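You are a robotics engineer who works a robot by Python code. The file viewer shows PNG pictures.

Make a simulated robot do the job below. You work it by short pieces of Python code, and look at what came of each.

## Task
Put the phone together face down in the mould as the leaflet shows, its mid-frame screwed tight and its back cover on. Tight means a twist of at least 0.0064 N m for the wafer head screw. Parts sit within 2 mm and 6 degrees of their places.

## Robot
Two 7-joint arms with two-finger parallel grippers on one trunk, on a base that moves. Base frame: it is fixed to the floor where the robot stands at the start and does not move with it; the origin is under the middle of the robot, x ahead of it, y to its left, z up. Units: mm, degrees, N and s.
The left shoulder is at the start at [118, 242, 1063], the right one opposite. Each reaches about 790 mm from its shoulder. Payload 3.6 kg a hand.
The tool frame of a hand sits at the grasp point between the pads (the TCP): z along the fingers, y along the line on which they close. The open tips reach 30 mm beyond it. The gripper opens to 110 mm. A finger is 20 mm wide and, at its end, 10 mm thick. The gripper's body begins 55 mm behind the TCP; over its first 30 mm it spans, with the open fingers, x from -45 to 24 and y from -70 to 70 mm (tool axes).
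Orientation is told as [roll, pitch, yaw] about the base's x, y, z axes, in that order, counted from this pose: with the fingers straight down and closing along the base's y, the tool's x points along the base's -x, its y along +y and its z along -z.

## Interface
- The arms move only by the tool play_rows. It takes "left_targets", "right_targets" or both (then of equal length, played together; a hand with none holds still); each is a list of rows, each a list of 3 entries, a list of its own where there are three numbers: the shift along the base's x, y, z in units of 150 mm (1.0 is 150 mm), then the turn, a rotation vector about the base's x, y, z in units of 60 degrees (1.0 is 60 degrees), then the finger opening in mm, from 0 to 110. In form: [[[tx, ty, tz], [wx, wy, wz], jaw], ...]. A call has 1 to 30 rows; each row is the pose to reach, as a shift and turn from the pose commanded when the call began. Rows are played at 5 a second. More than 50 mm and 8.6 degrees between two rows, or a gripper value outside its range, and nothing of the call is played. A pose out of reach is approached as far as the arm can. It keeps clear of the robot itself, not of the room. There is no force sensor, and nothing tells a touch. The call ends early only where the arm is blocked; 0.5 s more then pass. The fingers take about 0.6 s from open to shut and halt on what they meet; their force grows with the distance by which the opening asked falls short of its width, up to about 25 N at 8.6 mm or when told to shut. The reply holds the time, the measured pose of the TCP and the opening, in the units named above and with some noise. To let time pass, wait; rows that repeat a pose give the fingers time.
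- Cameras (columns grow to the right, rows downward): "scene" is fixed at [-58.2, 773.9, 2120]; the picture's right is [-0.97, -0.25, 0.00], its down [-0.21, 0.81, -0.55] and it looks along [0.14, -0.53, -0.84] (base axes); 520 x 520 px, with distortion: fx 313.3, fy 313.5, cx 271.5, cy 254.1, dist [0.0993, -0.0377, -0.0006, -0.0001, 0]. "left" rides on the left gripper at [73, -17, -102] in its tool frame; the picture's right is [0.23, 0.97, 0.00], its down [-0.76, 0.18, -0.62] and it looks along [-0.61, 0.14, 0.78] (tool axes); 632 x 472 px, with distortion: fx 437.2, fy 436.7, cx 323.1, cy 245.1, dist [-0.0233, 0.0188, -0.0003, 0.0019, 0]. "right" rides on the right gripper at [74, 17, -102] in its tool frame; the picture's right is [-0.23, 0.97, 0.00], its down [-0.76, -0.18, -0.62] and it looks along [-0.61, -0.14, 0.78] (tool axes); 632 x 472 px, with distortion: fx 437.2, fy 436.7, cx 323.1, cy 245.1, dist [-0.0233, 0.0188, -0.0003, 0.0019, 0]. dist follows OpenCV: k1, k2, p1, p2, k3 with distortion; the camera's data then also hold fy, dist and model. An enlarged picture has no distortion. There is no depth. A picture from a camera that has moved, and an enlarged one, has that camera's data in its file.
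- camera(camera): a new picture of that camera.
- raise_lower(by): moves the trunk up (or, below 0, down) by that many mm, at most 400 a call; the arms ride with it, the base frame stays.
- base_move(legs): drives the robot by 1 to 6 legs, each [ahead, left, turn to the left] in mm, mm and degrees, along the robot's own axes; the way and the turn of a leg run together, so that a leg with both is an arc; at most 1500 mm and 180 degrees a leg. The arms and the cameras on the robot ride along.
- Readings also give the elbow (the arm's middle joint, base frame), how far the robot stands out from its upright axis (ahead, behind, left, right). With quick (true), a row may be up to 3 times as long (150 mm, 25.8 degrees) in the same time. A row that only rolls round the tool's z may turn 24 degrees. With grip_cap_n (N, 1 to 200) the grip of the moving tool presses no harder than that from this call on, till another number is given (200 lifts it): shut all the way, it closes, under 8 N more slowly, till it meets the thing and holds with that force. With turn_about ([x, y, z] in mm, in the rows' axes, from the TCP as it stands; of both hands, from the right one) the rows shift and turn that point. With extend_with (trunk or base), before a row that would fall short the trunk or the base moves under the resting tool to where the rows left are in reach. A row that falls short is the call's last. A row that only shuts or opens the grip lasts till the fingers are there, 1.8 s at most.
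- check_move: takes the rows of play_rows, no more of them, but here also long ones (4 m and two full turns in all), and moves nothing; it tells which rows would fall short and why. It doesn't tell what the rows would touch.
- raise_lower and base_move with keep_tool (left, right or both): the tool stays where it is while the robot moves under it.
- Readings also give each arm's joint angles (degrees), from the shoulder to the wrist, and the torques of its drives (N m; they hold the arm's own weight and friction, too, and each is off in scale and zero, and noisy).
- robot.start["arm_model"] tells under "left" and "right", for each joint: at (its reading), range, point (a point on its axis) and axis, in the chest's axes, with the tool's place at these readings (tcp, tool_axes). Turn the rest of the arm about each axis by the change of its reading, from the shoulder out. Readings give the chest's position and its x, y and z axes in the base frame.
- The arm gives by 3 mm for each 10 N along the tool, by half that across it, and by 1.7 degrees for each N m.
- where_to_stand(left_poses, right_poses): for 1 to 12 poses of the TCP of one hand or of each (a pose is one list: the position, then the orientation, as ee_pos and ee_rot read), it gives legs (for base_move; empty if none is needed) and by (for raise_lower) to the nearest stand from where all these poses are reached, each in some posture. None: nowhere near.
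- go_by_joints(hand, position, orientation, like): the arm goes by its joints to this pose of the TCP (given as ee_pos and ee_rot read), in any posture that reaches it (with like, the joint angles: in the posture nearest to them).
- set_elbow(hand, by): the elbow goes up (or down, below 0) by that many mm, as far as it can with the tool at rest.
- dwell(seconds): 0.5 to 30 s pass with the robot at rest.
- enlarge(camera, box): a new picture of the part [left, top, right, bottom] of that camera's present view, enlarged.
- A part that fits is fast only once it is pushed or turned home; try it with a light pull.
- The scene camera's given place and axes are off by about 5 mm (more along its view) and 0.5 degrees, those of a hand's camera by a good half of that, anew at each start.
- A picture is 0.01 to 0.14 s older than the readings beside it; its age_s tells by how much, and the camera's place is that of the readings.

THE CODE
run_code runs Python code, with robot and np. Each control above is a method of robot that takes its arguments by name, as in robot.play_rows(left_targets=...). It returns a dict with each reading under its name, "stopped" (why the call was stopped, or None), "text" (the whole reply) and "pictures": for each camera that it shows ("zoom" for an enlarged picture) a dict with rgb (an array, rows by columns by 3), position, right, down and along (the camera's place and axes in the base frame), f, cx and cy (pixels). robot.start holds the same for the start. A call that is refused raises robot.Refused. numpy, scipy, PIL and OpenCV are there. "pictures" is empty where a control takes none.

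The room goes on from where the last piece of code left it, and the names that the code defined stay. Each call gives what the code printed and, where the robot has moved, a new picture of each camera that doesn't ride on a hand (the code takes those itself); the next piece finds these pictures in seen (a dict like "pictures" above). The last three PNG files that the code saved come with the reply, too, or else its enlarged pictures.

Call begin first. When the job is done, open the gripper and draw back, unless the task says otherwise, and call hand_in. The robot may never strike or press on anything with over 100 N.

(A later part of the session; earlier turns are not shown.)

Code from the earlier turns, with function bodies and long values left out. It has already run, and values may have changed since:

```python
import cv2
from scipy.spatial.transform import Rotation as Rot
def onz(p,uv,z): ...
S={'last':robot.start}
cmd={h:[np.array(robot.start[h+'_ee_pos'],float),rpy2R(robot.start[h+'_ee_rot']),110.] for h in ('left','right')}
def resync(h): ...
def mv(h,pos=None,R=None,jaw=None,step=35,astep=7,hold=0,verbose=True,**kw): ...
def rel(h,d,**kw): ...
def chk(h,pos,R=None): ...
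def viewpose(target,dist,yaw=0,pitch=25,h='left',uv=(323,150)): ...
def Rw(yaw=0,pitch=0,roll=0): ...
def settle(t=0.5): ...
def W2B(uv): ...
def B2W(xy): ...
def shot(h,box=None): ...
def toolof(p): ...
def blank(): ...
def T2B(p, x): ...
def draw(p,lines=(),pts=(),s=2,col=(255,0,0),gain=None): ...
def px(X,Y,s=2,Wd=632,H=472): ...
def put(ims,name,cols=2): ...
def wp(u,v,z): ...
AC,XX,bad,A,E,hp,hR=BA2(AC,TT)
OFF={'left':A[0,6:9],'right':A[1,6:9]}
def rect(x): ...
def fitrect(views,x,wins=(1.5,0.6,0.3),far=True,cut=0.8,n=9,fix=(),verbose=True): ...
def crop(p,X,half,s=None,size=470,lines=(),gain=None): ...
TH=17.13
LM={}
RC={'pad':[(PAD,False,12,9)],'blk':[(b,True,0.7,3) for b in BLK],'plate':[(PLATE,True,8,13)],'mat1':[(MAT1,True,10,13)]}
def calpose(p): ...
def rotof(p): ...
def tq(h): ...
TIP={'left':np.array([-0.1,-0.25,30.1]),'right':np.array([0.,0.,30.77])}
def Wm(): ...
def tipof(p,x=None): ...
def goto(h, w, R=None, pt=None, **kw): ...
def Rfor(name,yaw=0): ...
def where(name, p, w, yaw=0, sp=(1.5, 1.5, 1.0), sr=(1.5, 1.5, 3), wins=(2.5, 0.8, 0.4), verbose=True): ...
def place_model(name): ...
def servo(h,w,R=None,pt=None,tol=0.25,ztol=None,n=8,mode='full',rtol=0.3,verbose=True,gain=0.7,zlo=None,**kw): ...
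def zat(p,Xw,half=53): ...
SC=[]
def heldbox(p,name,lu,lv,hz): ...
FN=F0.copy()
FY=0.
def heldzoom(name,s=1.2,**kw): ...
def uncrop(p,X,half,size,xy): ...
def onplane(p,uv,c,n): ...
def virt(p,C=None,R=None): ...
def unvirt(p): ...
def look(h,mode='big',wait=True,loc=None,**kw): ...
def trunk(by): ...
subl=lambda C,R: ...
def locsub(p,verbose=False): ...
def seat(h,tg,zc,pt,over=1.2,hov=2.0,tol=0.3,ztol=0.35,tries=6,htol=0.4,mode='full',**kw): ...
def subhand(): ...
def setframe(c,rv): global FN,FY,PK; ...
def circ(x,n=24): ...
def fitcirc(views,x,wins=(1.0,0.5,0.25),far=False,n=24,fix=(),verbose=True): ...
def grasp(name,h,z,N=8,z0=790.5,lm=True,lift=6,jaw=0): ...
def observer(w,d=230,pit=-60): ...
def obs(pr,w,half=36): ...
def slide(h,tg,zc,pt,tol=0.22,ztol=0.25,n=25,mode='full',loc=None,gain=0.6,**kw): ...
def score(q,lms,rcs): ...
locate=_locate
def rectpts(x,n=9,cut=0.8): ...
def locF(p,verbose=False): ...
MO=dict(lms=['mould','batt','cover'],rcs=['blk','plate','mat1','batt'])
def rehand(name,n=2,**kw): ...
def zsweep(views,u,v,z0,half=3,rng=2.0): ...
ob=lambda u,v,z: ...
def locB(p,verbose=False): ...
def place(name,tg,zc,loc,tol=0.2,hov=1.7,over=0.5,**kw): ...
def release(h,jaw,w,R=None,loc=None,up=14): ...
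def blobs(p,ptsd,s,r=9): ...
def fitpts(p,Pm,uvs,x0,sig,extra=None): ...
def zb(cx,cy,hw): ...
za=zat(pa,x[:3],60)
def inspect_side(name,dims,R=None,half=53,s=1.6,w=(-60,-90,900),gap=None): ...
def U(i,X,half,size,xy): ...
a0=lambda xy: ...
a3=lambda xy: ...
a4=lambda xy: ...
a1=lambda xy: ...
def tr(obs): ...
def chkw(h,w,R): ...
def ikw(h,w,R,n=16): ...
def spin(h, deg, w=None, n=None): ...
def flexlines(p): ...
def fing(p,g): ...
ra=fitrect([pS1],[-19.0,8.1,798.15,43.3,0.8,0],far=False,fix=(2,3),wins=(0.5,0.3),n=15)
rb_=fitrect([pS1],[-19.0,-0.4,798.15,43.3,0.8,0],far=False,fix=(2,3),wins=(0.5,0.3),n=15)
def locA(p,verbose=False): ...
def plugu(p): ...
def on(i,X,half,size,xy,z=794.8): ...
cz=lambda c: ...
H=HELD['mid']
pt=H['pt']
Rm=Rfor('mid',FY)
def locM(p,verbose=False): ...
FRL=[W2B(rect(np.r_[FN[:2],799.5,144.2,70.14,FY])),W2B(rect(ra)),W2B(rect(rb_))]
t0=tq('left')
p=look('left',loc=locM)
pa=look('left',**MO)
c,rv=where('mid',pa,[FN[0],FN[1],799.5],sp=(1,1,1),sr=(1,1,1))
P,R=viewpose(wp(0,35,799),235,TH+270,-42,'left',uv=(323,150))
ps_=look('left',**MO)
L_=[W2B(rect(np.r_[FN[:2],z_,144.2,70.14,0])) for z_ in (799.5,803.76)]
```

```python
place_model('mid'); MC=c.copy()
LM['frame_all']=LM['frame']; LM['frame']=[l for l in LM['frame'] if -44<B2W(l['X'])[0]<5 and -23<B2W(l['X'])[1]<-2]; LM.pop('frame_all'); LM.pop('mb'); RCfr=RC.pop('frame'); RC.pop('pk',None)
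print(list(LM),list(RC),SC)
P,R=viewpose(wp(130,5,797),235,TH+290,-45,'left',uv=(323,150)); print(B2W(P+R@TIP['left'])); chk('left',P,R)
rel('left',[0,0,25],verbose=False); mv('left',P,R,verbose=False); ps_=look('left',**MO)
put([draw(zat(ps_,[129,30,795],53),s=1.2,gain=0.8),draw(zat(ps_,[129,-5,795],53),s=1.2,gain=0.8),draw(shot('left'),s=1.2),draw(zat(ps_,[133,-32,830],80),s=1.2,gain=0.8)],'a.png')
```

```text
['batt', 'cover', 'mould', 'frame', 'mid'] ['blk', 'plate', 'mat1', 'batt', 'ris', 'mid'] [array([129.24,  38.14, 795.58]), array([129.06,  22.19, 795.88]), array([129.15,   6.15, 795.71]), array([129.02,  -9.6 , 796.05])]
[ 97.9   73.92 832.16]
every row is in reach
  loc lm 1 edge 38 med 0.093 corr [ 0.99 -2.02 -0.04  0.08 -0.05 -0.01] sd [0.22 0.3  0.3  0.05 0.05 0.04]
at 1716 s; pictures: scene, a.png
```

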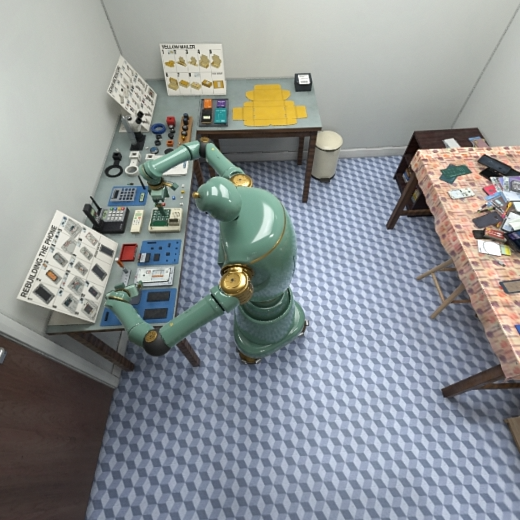

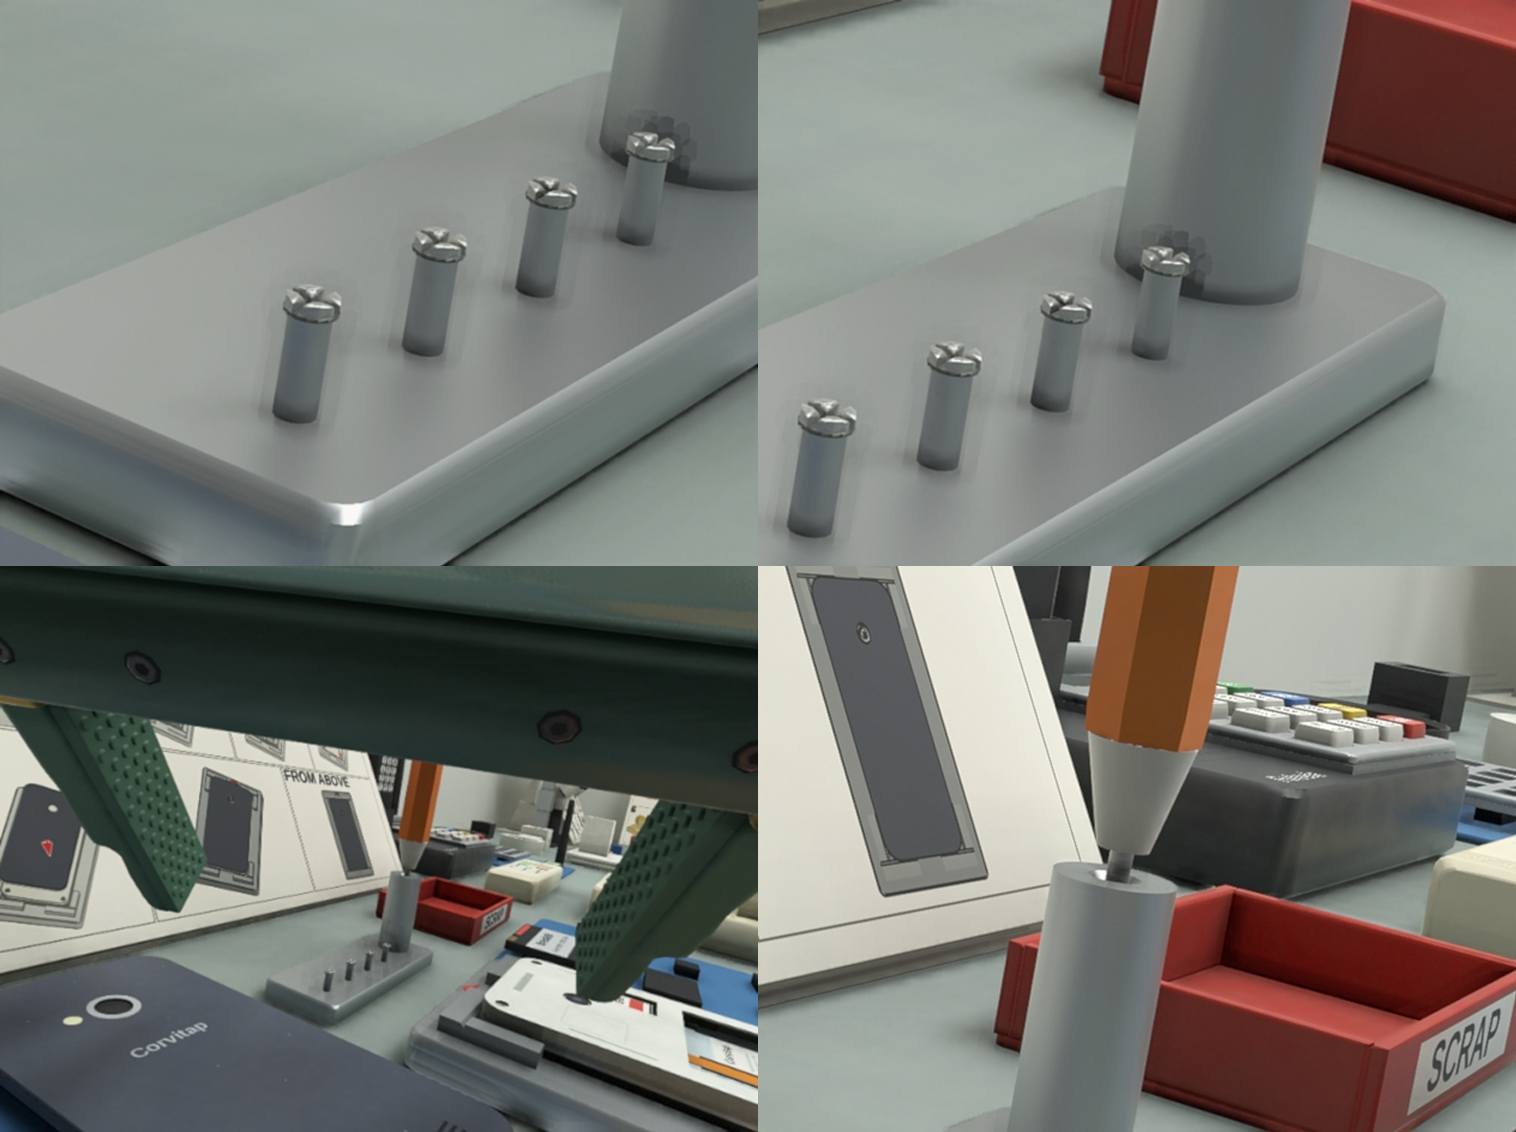

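```python
SDV=[]
P,R=viewpose(wp(133,-32,885),250,TH+300,-55,'left',uv=(323,160)); print(B2W(P+R@TIP['left'])); chk('left',P,R)
mv('left',P,R,verbose=False); settle(); p1=look('left',**MO); SDV.append(zat(p1,[133,-32,880],70))
P,R=viewpose(wp(133,-32,880),250,TH+20,-35,'right',uv=(323,140)); print(B2W(P+R@TIP['right'])); chk('right',P,R)
goto('left',[-20,160,930],Rw(270,-30),verbose=False)
mv('right',P,R,verbose=False); settle(); p2=look('right',**MO); SDV.append(zat(p2,[133,-32,880],70))
put([draw(SDV[0],s=1.2,gain=0.8),draw(SDV[1],s=1.2,gain=0.8),draw(shot('right'),s=1.2),draw(zat(p2,[133,-32,830],70),s=1.2,gain=0.8)],'a.png')
```

```text
[ 76.97  46.63 903.53]
every row is in reach
  loc lm 0 edge 12 med 0.020 corr [ 0.72 -0.26  0.43  0.01 -0.01  0.03] sd [0.43 0.73 0.46 0.04 0.07 0.05]
[ 56.21 -52.81 938.69]
every row is in reach
locate: too few
at 1723 s; pictures: scene, a.png
```

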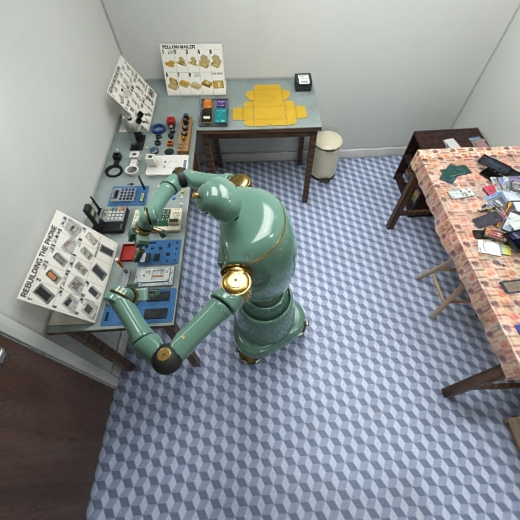

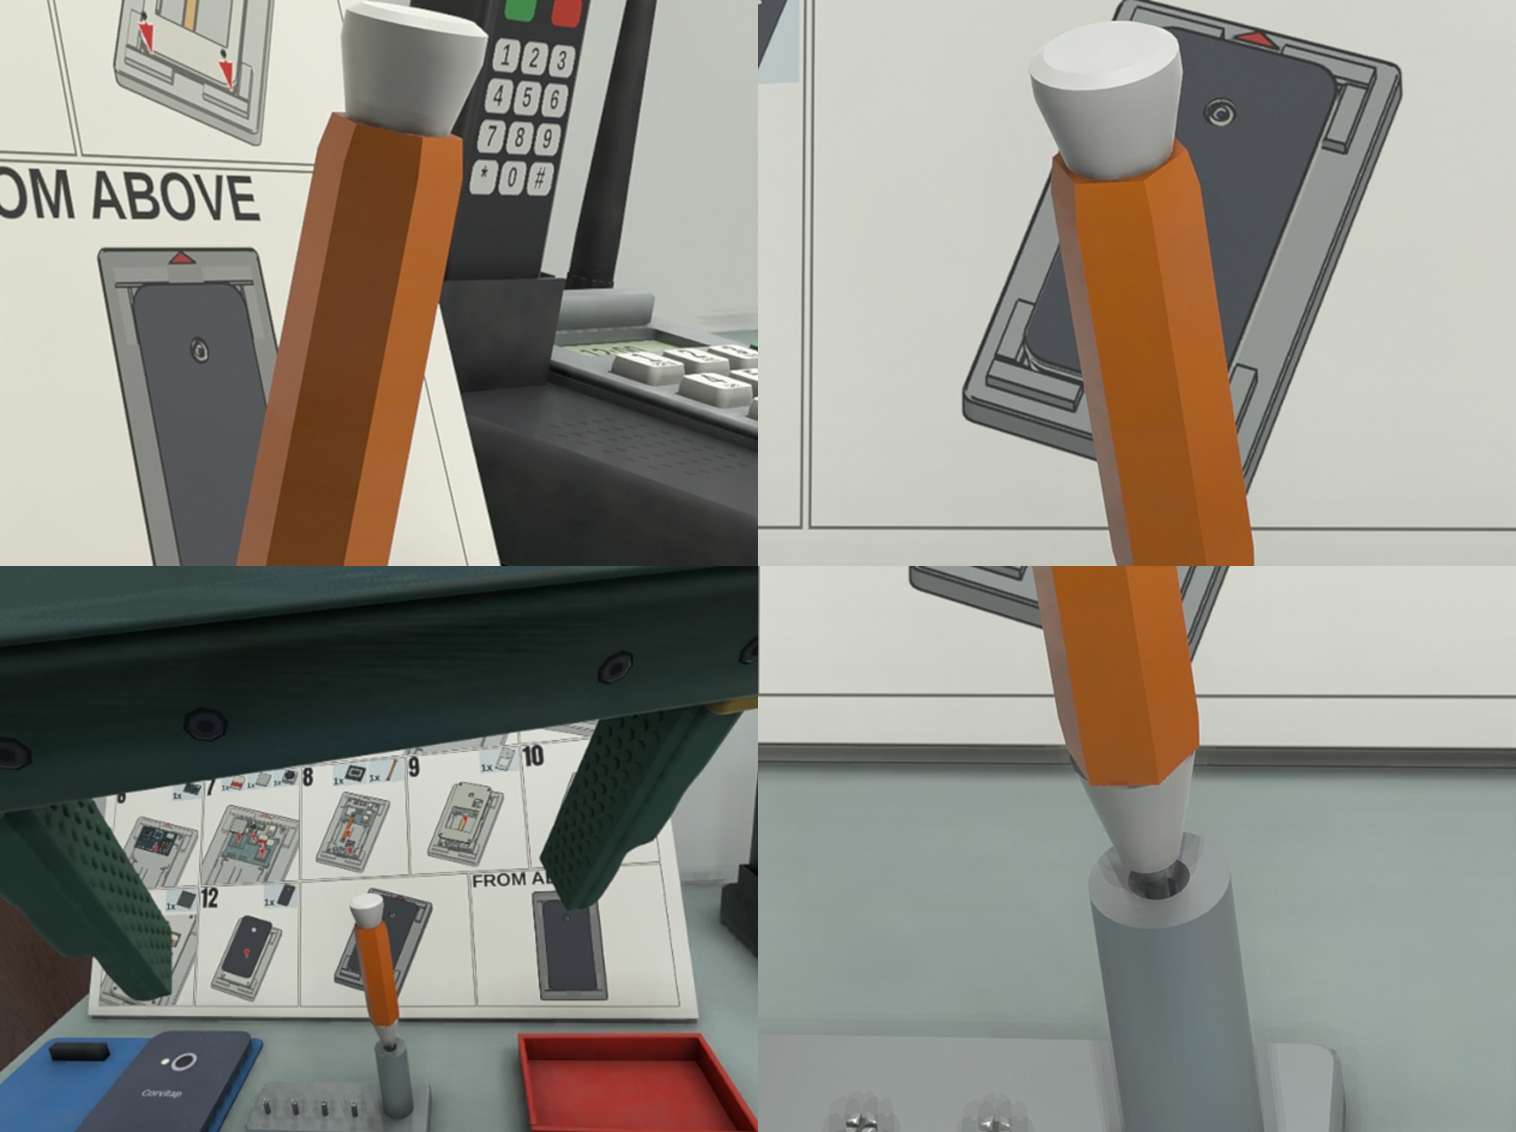

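```python
for z_,d in zip(SDV,(8,11)):
    c_=B2W(z_['position']); a=np.degrees(np.arctan2(c_[1]+32,c_[0]-133)); print(c_,a,(a-d)%60)
def P2(X,Y): return px(X,Y,1.2)
print('cap top',tr([(SDV[0],P2(417,17)),(SDV[1],P2(1103-758,51))]))
print('hex top',tr([(SDV[0],P2(396,124)),(SDV[1],P2(1119-758,160))]))
# look straight down on the screws and the holder with the right camera
goto('right',[60,0,960],Rw(0,0),verbose=False)
goto('right',[133,-32,945],Rw(0,0),verbose=False); pa=look('right'); za=zat(pa,[133,-32,900],60); zb2=zat(pa,[129,10,795],70)
put([draw(za,s=1.2,gain=0.8),draw(zb2,s=1.2,gain=0.8),draw(shot('right'),s=1.2)],'a.png')
```

```text
[-12.48 169.04 919.99] 125.89179960139813 57.891799601398134
[ -78.7   -81.6  1002.48] -166.81487932350214 2.18512067649786
cap top [133.65 -31.93 906.98]
hex top [133.55 -31.97 895.22]
STOPPED None [('right hand out of reach, approached as far as the arm can', 'row 3 (row 3: the arm is stretched; short by 5.0 mm and 0.0 degrees)')]
right t 1726.7 pos [796.1 197.9 980. ] err [0. 0. 0.] rot [ 0.3 -0.1 17.3] gap 110.0
Traceback (most recent call last):
  File "code195", line 8, in <module>
    goto('right',[133,-32,945],Rw(0,0),verbose=False); pa=look('right'); za=zat(pa,[133,-32,900],60); zb2=zat(pa,[129,10,795],70)
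    ~~~~^^^^^^^^^^^^^^^^^^^^^^^^^^^^^^^^^^^^^^^^^^^^^
  File "code39", line 7, in goto
    return mv(h,W2B(np.array(w,float))-R@pt,R,**kw)
  File "code4", line 36, in mv
    return play(h,mkrows(h,[(pos,R,jaw)],step,astep,hold),verbose,**kw)
  File "code13", line 10, in play
    raise RuntimeError('stopped')
RuntimeError: stopped
at 1727 s; pictures: scene
```

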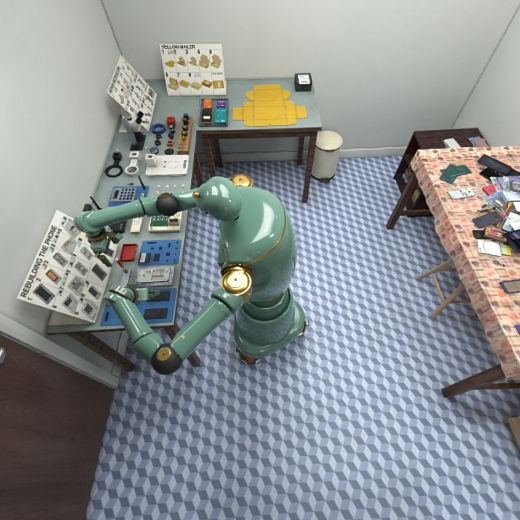

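```python
print(OFF); print(B2W(np.array([156.2,40.5,0])))
goto('right',[-70,-150,950],Rw(0,0),verbose=False); goto('left',[-90,160,950],Rw(270,-20),verbose=False)
p0r=look('right'); p0l=look('left')
r=robot.base_move(legs=[[70,0,0]]); S['last']=r; print(r['stopped'],r['robot x, y, heading']); settle(); resync('left'); resync('right')
p1r=look('right',loc=lambda p:locate(p,sp=3,sr=0.3)); p1l=look('left',loc=lambda p:locate(p,sp=3,sr=0.3)); print(tipof(p1r),tipof(p1l))
blank()
```

```text
{'left': array([-0.24,  0.29, -0.09]), 'right': array([ 0.24, -0.29,  0.09])}
[-527.11   10.19    0.  ]
  loc lm 36 edge 58 med 0.019 corr [ 0.97  0.56  0.87  0.01 -0.07  0.03] sd [0.19 0.25 0.13 0.04 0.03 0.02]
  loc lm 50 edge 187 med 0.078 corr [ 0.55 -0.19 -0.11  0.06  0.01 -0.13] sd [0.09 0.07 0.13 0.01 0.01 0.01]
None [223.4, 63.5, 15.6]
  loc lm 36 edge 32 med 0.014 corr [1.71 0.23 1.01 0.1  0.04 0.03] sd [0.39 0.44 0.18 0.07 0.07 0.04]
  loc lm 68 edge 271 med 0.069 corr [ 0.74 -0.01 -0.19  0.05  0.02 -0.12] sd [0.08 0.04 0.07 0.01 0.01 0.01]
[  -1.9  -151.87  947.65] [-26.47 158.63 950.02]
at 1734 s; pictures: scene, z.png
```

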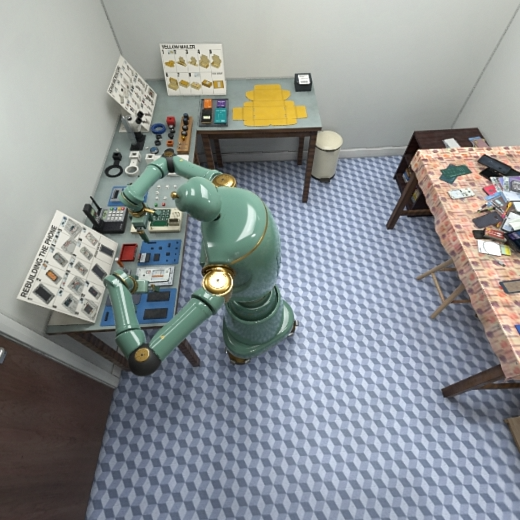

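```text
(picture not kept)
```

```python
goto('left',[-60,220,950],Rw(270,-30),verbose=False)
TV=[]
for w,R in [([95,10,950],Rw(0,5)),([125,-20,945],Rw(0,8)),([100,30,930],Rw(60,0))]:
    chkw('right',w,R); goto('right',w,R,verbose=False); TV.append(look('right')); print(S['last']['right_joint angles'])
put([crop(TV[0],[130,0,795],62,size=750),crop(TV[1],[130,0,795],62,size=750),crop(TV[2],[130,0,795],62,size=750),crop(TV[1],[133,-32,890],30,size=750)],'a.png')
```

```text
every row is in reach
  loc lm 40 edge 79 med 0.009 corr [ 1.48  0.66  1.76 -0.01 -0.02  0.06] sd [0.28 0.23 0.11 0.04 0.05 0.01]
[102.3, 1.8, -80.1, 63.7, 135.6, -127.0, 106.3]
every row is in reach
  loc lm 22 edge 41 med 0.014 corr [ 1.42  0.67  1.48  0.03 -0.02 -0.03] sd [0.32 0.3  0.2  0.06 0.06 0.02]
[101.5, 1.2, -79.1, 52.7, 136.3, -130.1, 97.9]
every row is in reach
  loc lm 9 edge 30 med 0.011 corr [ 0.5   1.49  0.2   0.04 -0.01  0.04] sd [0.3  0.28 0.35 0.06 0.06 0.04]
[91.8, -2.6, -66.3, 65.2, 121.1, -136.4, 52.6]
at 1742 s; pictures: scene, a.png
```

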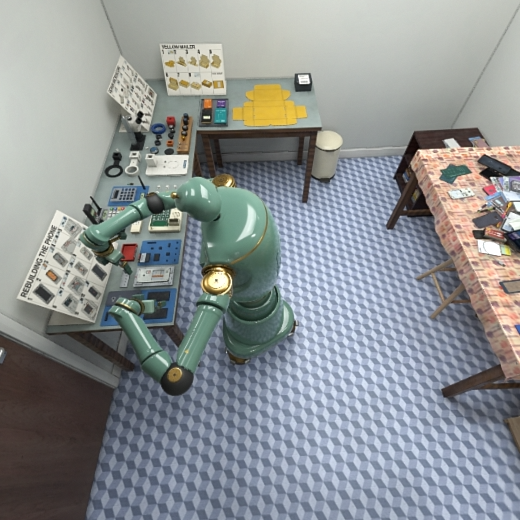

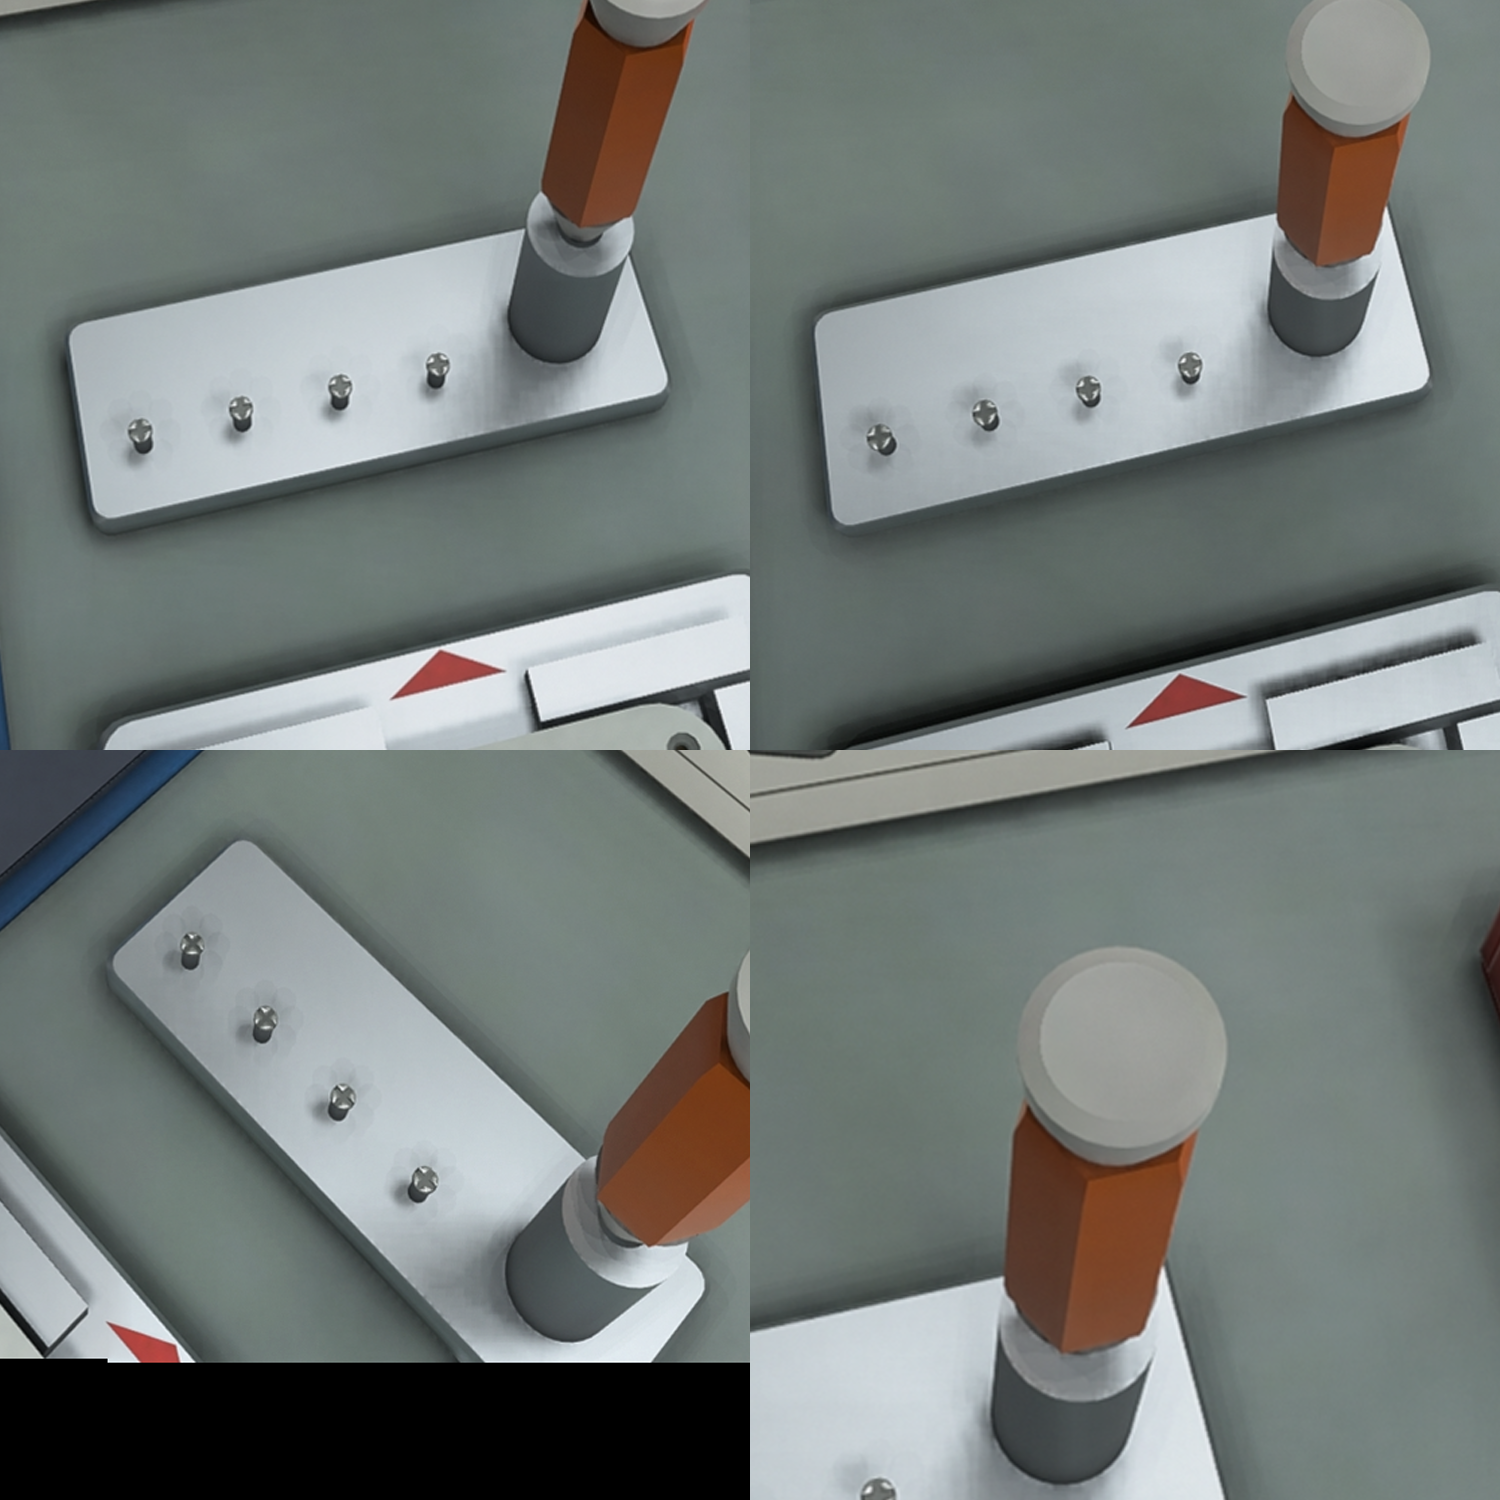

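```python
vs_=[v for v in AC if np.linalg.norm(B2W(v['position'])[:2]-[130,0])<300]
print(on.__doc__, B2W(onz(TV[1],uncrop(TV[1],[130,0,795],62,750,(815-750,315)),787.5)),B2W(onz(TV[1],uncrop(TV[1],[130,0,795],62,750,(1430-750,385)),787.5)))
xb=fitrect(TV+vs_,[134,0,787.5,34,96,0],far=True,cut=3.5,wins=(2.5,1,0.4))
xh=fitcirc(TV+[p2],[134,-32,827,8],wins=(1.5,0.6,0.3))
xc=fitcirc(TV[:2]+[p2],[133.6,-32,905.8,7.5],wins=(2,0.8,0.3),fix=(2,),far=True)
goto('right',[100,40,900],Rw(0,0),jaw=60,verbose=False)
goto('right',[135,35,835],Rw(0,5),verbose=False); pa=look('right'); ZS=[zat(pa,s_,53) for s_ in SC]
SCF=[fitcirc([ZS[i]]+TV,np.r_[SC[i][:2],795.4,1.85],wins=(0.6,0.3,0.2),far=True,fix=(2,)) for i in range(4)]
put([crop(ZS[i],SC[i],4,size=370,lines=[circ(SCF[i])]) for i in range(4)]+[crop(ZS[i],SC[i],4,size=370) for i in range(4)],'a.png',cols=4)
put([crop(TV[1],[130,0,795],62,size=750,lines=[rect(xb),circ(xh),circ(xc)])],'b.png',cols=1)
```

```text
None [151.75  46.96 787.5 ] [119.28 -47.11 787.5 ]
[134.36  -0.06 788.58  34.18  94.63  -0.01] n [34  0 48 37] med 0.034
[135.07 -32.09 826.78   8.02] n 50 med 0.043
[134.63 -32.25 905.8    6.83] n 28 med 0.110
  loc lm 2 edge 18 med 0.020 corr [ 1.6   0.47  0.03  0.   -0.03  0.01] sd [0.22 0.24 0.27 0.07 0.07 0.04]
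[129.38  38.06 795.4    1.91] n 45 med 0.044
[129.42  22.02 795.4    1.87] n 48 med 0.044
[129.35   5.9  795.4    1.93] n 45 med 0.032
[129.4  -10.13 795.4    1.9 ] n 43 med 0.058
at 1746 s; pictures: scene, a.png, b.png
```

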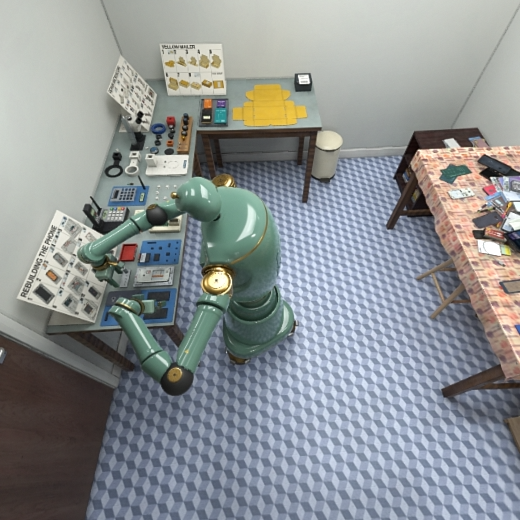

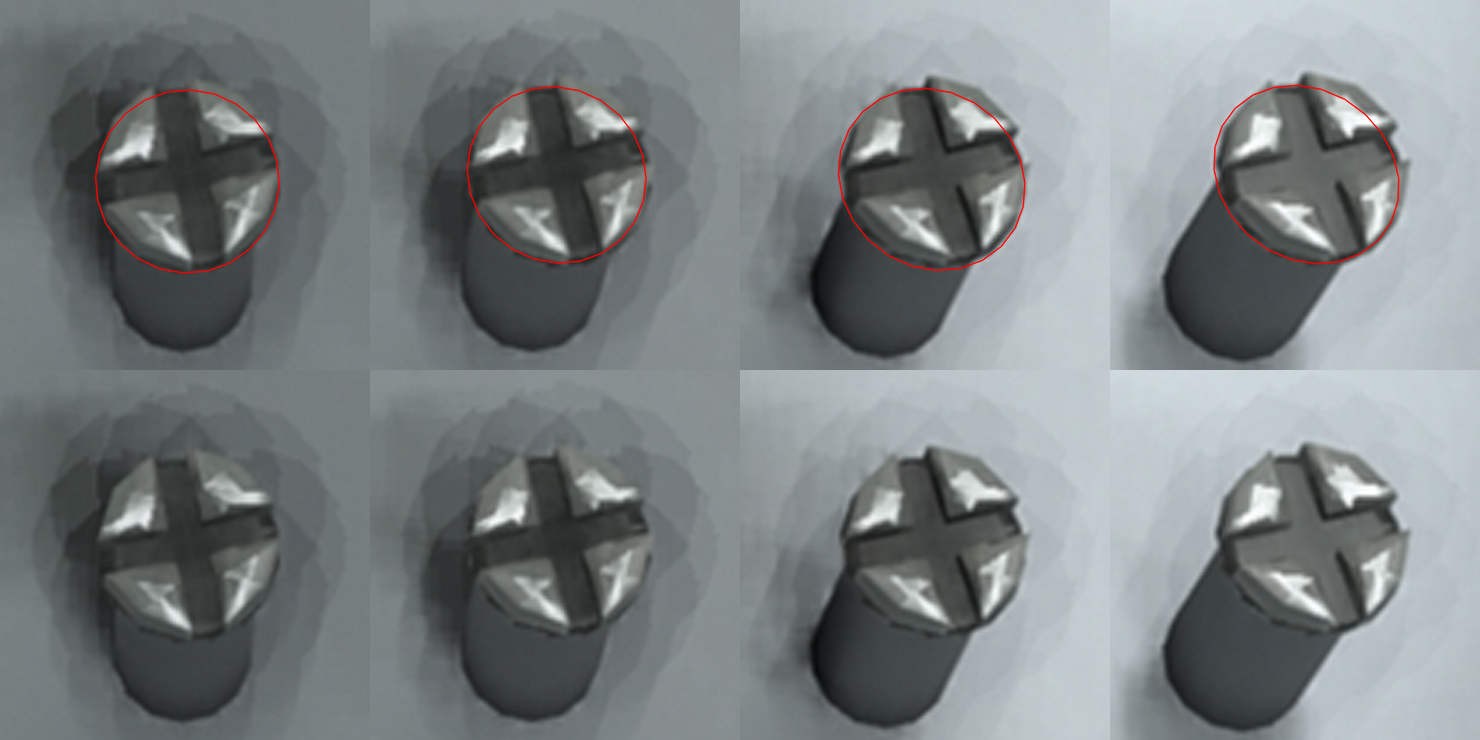

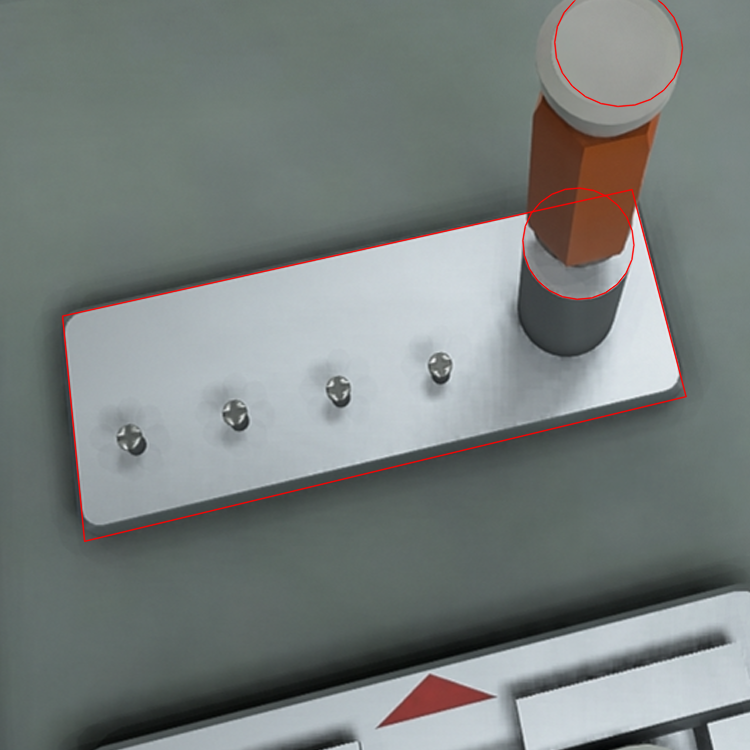

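```python
xb=fitrect(TV+[pa],[135,0,787.6,33,94.6,0],far=False,cut=3.5,wins=(1.0,0.5,0.3))
RC['sblk']=[(xb.copy(),False,3.5,9)]; RC['hold']=[(cz(xh),False,0,4)]
SCW=[np.array([129.4,v,795.8]) for v in (38.05,22.0,5.95,-10.1)]
goto('right',[110,35,900],Rw(0),jaw=40,verbose=False); goto('right',[100,10,940],Rw(45),verbose=False)
chkw('right',[134.2,-32,925],Rw(90))
goto('right',[134.2,-32,930],Rw(90),jaw=30,verbose=False); print(S['last']['right_joint angles'])
p=servo('right',[134.2,-32,915],Rw(90),tol=1,ztol=1.5,n=4)
goto('right',B2W(cmd['right'][0]+cmd['right'][1]@TIP['right'])+[0,0,-66],step=12,verbose=False)
p=look('right'); print(tipof(p),rotof(p))
ax=lambda z:np.array([135.07+(133.7-135.07)*(z-827)/80,-32.09+0.15*(z-827)/80,z])
HX=[W2B(np.array([ax(z)+8.2*np.array([np.cos(a),np.sin(a),0]) for a in np.radians(np.arange(30,400,60))])) for z in (848,889)]
put([draw(shot('right') if 0 else p,HX+[W2B(circ(xh)),W2B(rect(xb))],s=0.7)],'a.png',cols=1)
```

```text
[135.27  -0.08 788.43  32.61  94.73  -0.02] n [29 34 36 25] med 0.031
every row is in reach
[88.4, 2.6, -58.6, 63.7, 118.3, -142.3, 16.7]
servo right it 1 at [133.89 -32.37 915.61] err [-0.31 -0.37  0.61] rot err [-0.05 -0.03 -0.07] sd [0.21 0.13 0.13] OK
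  loc lm 8 edge 56 med 0.050 corr [-0.59  0.02  1.39 -0.05  0.01  0.07] sd [0.19 0.12 0.18 0.04 0.05 0.02]
[134.41 -30.38 848.84] [-0.09  0.12 89.85]
at 1755 s; pictures: scene, a.png
```

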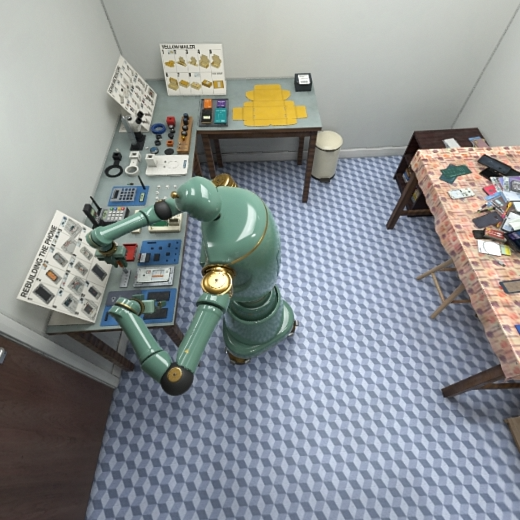

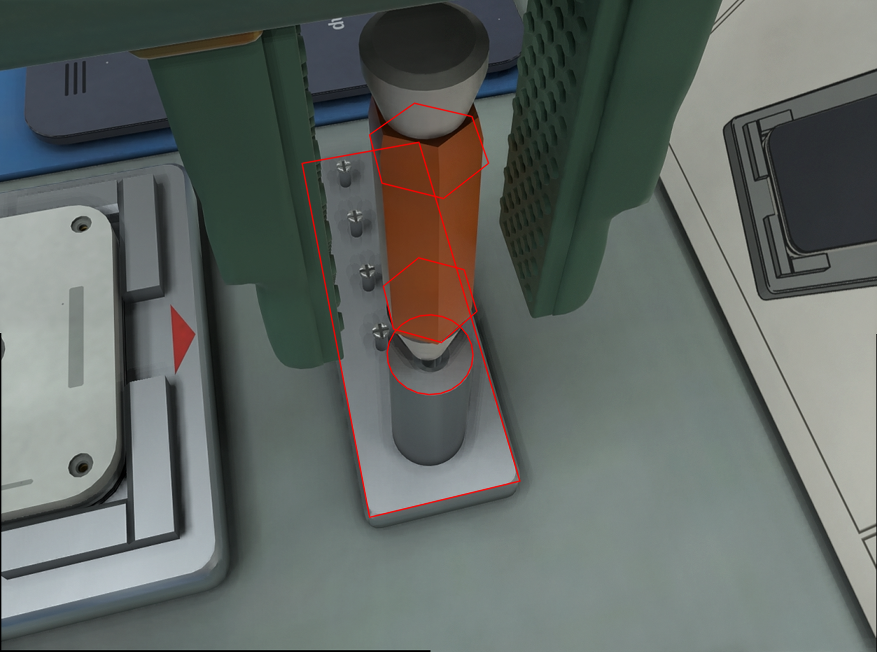

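```python
p=servo('right',[134.9,-32.05,848],Rw(90),tol=(0.35,0.25),ztol=0.8,n=12,gain=0.6); t0=tq('right')
r=mv('right',jaw=19,verbose=False,grip_cap_n=200); r=mv('right',jaw=11.5,verbose=False,grip_cap_n=6); r=settle(1.0); print(r['right_finger_gap'])
r=mv('right',jaw=0,verbose=False,grip_cap_n=200); r=settle(1.0); print(r['right_finger_gap'],tq('right')-t0)
pg=look('right'); print(tipof(pg),rotof(pg)); PGS=pg
put([draw(pg,[W2B(circ(xh)),W2B(rect(xb))],s=0.7)],'a.png',cols=1)
```

```text
servo right it 2 at [134.99 -31.94 848.79] err [0.09 0.11 0.79] rot err [ 0.21 -0.11  0.17] sd [0.18 0.11 0.13] OK
14.7
13.8 [-0.03 -0.2  -0.01 -0.13 -0.05 -0.16  0.  ]
  loc lm 6 edge 54 med 0.044 corr [-0.73 -0.21  1.34 -0.03  0.    0.04] sd [0.2  0.12 0.18 0.04 0.06 0.03]
[134.66 -32.7  848.94] [-0.02 -0.14 90.15]
at 1762 s; pictures: scene, a.png
```

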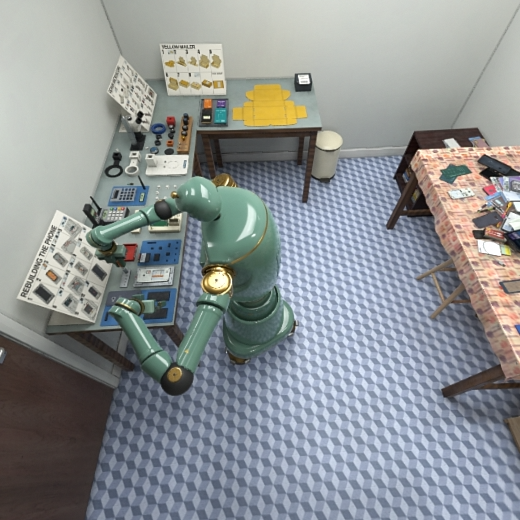

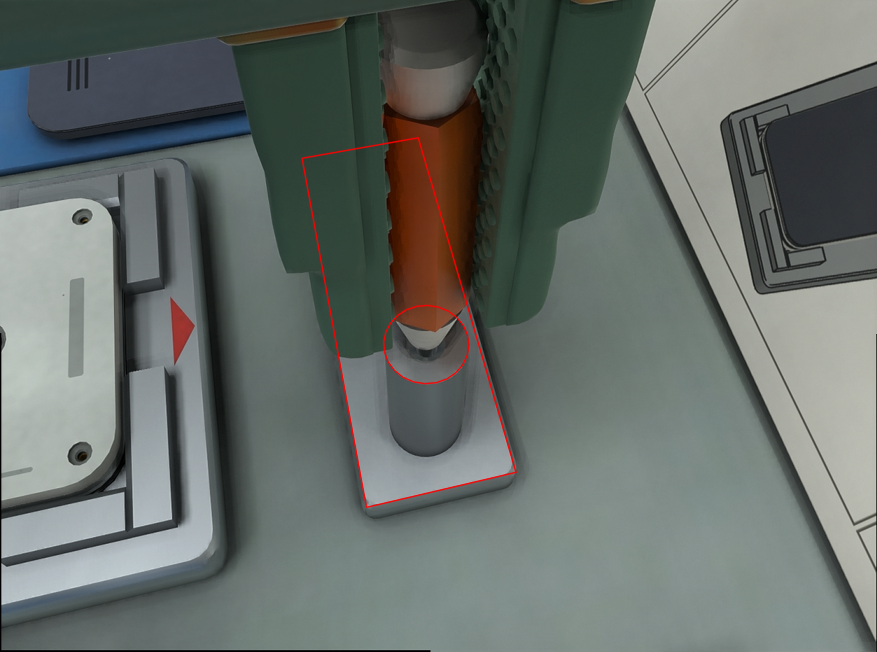

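```python
rel('right',[0,0,20],step=6,verbose=False); p=look('right','full'); print(tipof(p),tq('right')-t0)
rel('right',[0,0,35],step=8,verbose=False); p=look('right'); print(tipof(p),rotof(p),S['last']['right_finger_gap'])
z=zat(p,[135,-32,850],53)
put([draw(p,s=0.6),cv2.resize(draw(z,s=1.2,gain=0.8),(draw(p,s=0.6).shape[1],draw(p,s=0.6).shape[0]))],'a.png',cols=2)
```

```text
loc lm 9 edge 110 med 0.066 corr [-0.7   0.26  1.38  0.03  0.01 -0.04] sd [0.19 0.12 0.13 0.03 0.05 0.02]
[134.14 -31.85 867.76] [-0.22 -1.05  0.07 -0.06  0.23  0.08  0.02]
  loc lm 9 edge 93 med 0.057 corr [-0.46 -0.01  1.56  0.03 -0.04  0.04] sd [0.23 0.13 0.15 0.03 0.05 0.02]
[132.9  -33.14 903.26] [ 0.05 -0.11 90.22] 13.7
at 1765 s; pictures: scene, a.png
```

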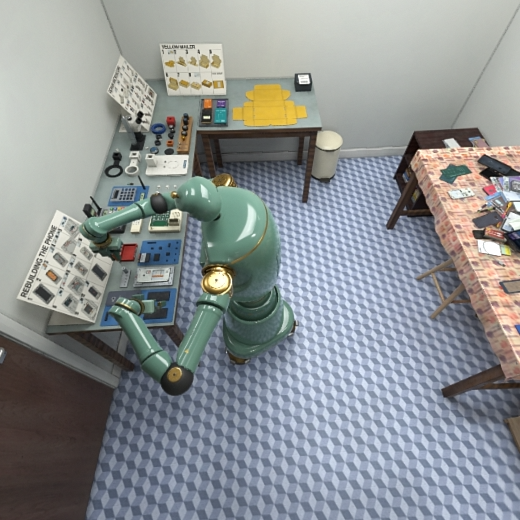

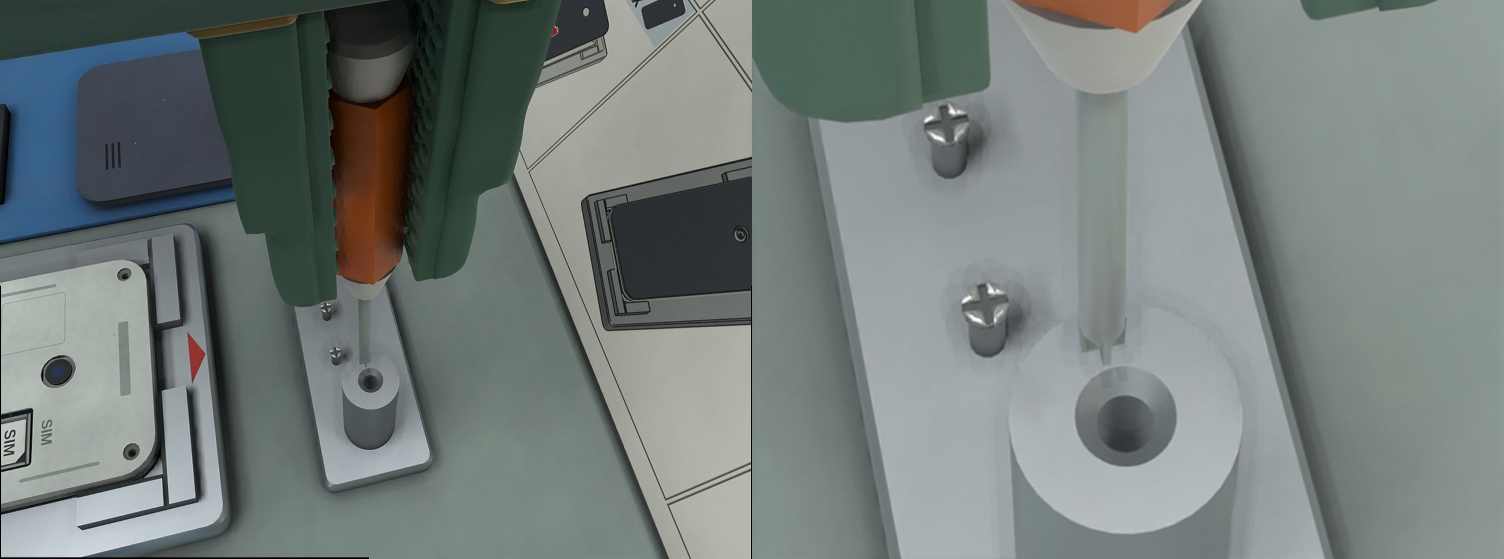

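```python
SDT=np.array([0.2,0,30.77+59.0])
rel('right',[0,0,15],verbose=False)
goto('right',[20,-50,880],Rw(90),pt=SDT,step=25,verbose=False)
observer((20,-50,880),d=200,pit=-60); print(B2W(cmd['left'][0]+cmd['left'][1]@TIP['left']))
pr=look('right'); print(tipof(pr,SDT),rotof(pr))
po=calpose(shot('left')); zo=zat(po,tipof(pr,SDT)+[0,0,6],53)
def sdl(p): return [T2B(p,SDT+np.array(a,float)) for a in ([[0,0,0],[0,0,-40]],[[-1.5,0,0],[1.5,0,0]],[[0,-1.5,0],[0,1.5,0]])]
zr=zat(pr,tipof(pr,SDT),53)
put([draw(zo,sdl(pr),s=1.2,gain=0.8),draw(zr,sdl(pr),s=1.2,gain=0.8),crop(zo,tipof(pr,SDT),5,size=758)[96:662],crop(zr,tipof(pr,SDT),5,size=758)[96:662]],'a.png')
```

```text
[ 13.31  -2.35 874.41]
  loc lm 50 edge 236 med 0.052 corr [-0.69 -0.44  1.19 -0.01  0.08 -0.04] sd [0.13 0.1  0.06 0.02 0.02 0.01]
[ 19.17 -50.67 880.35] [ 0.02 -0.08 90.2 ]
at 1771 s; pictures: scene, a.png
```

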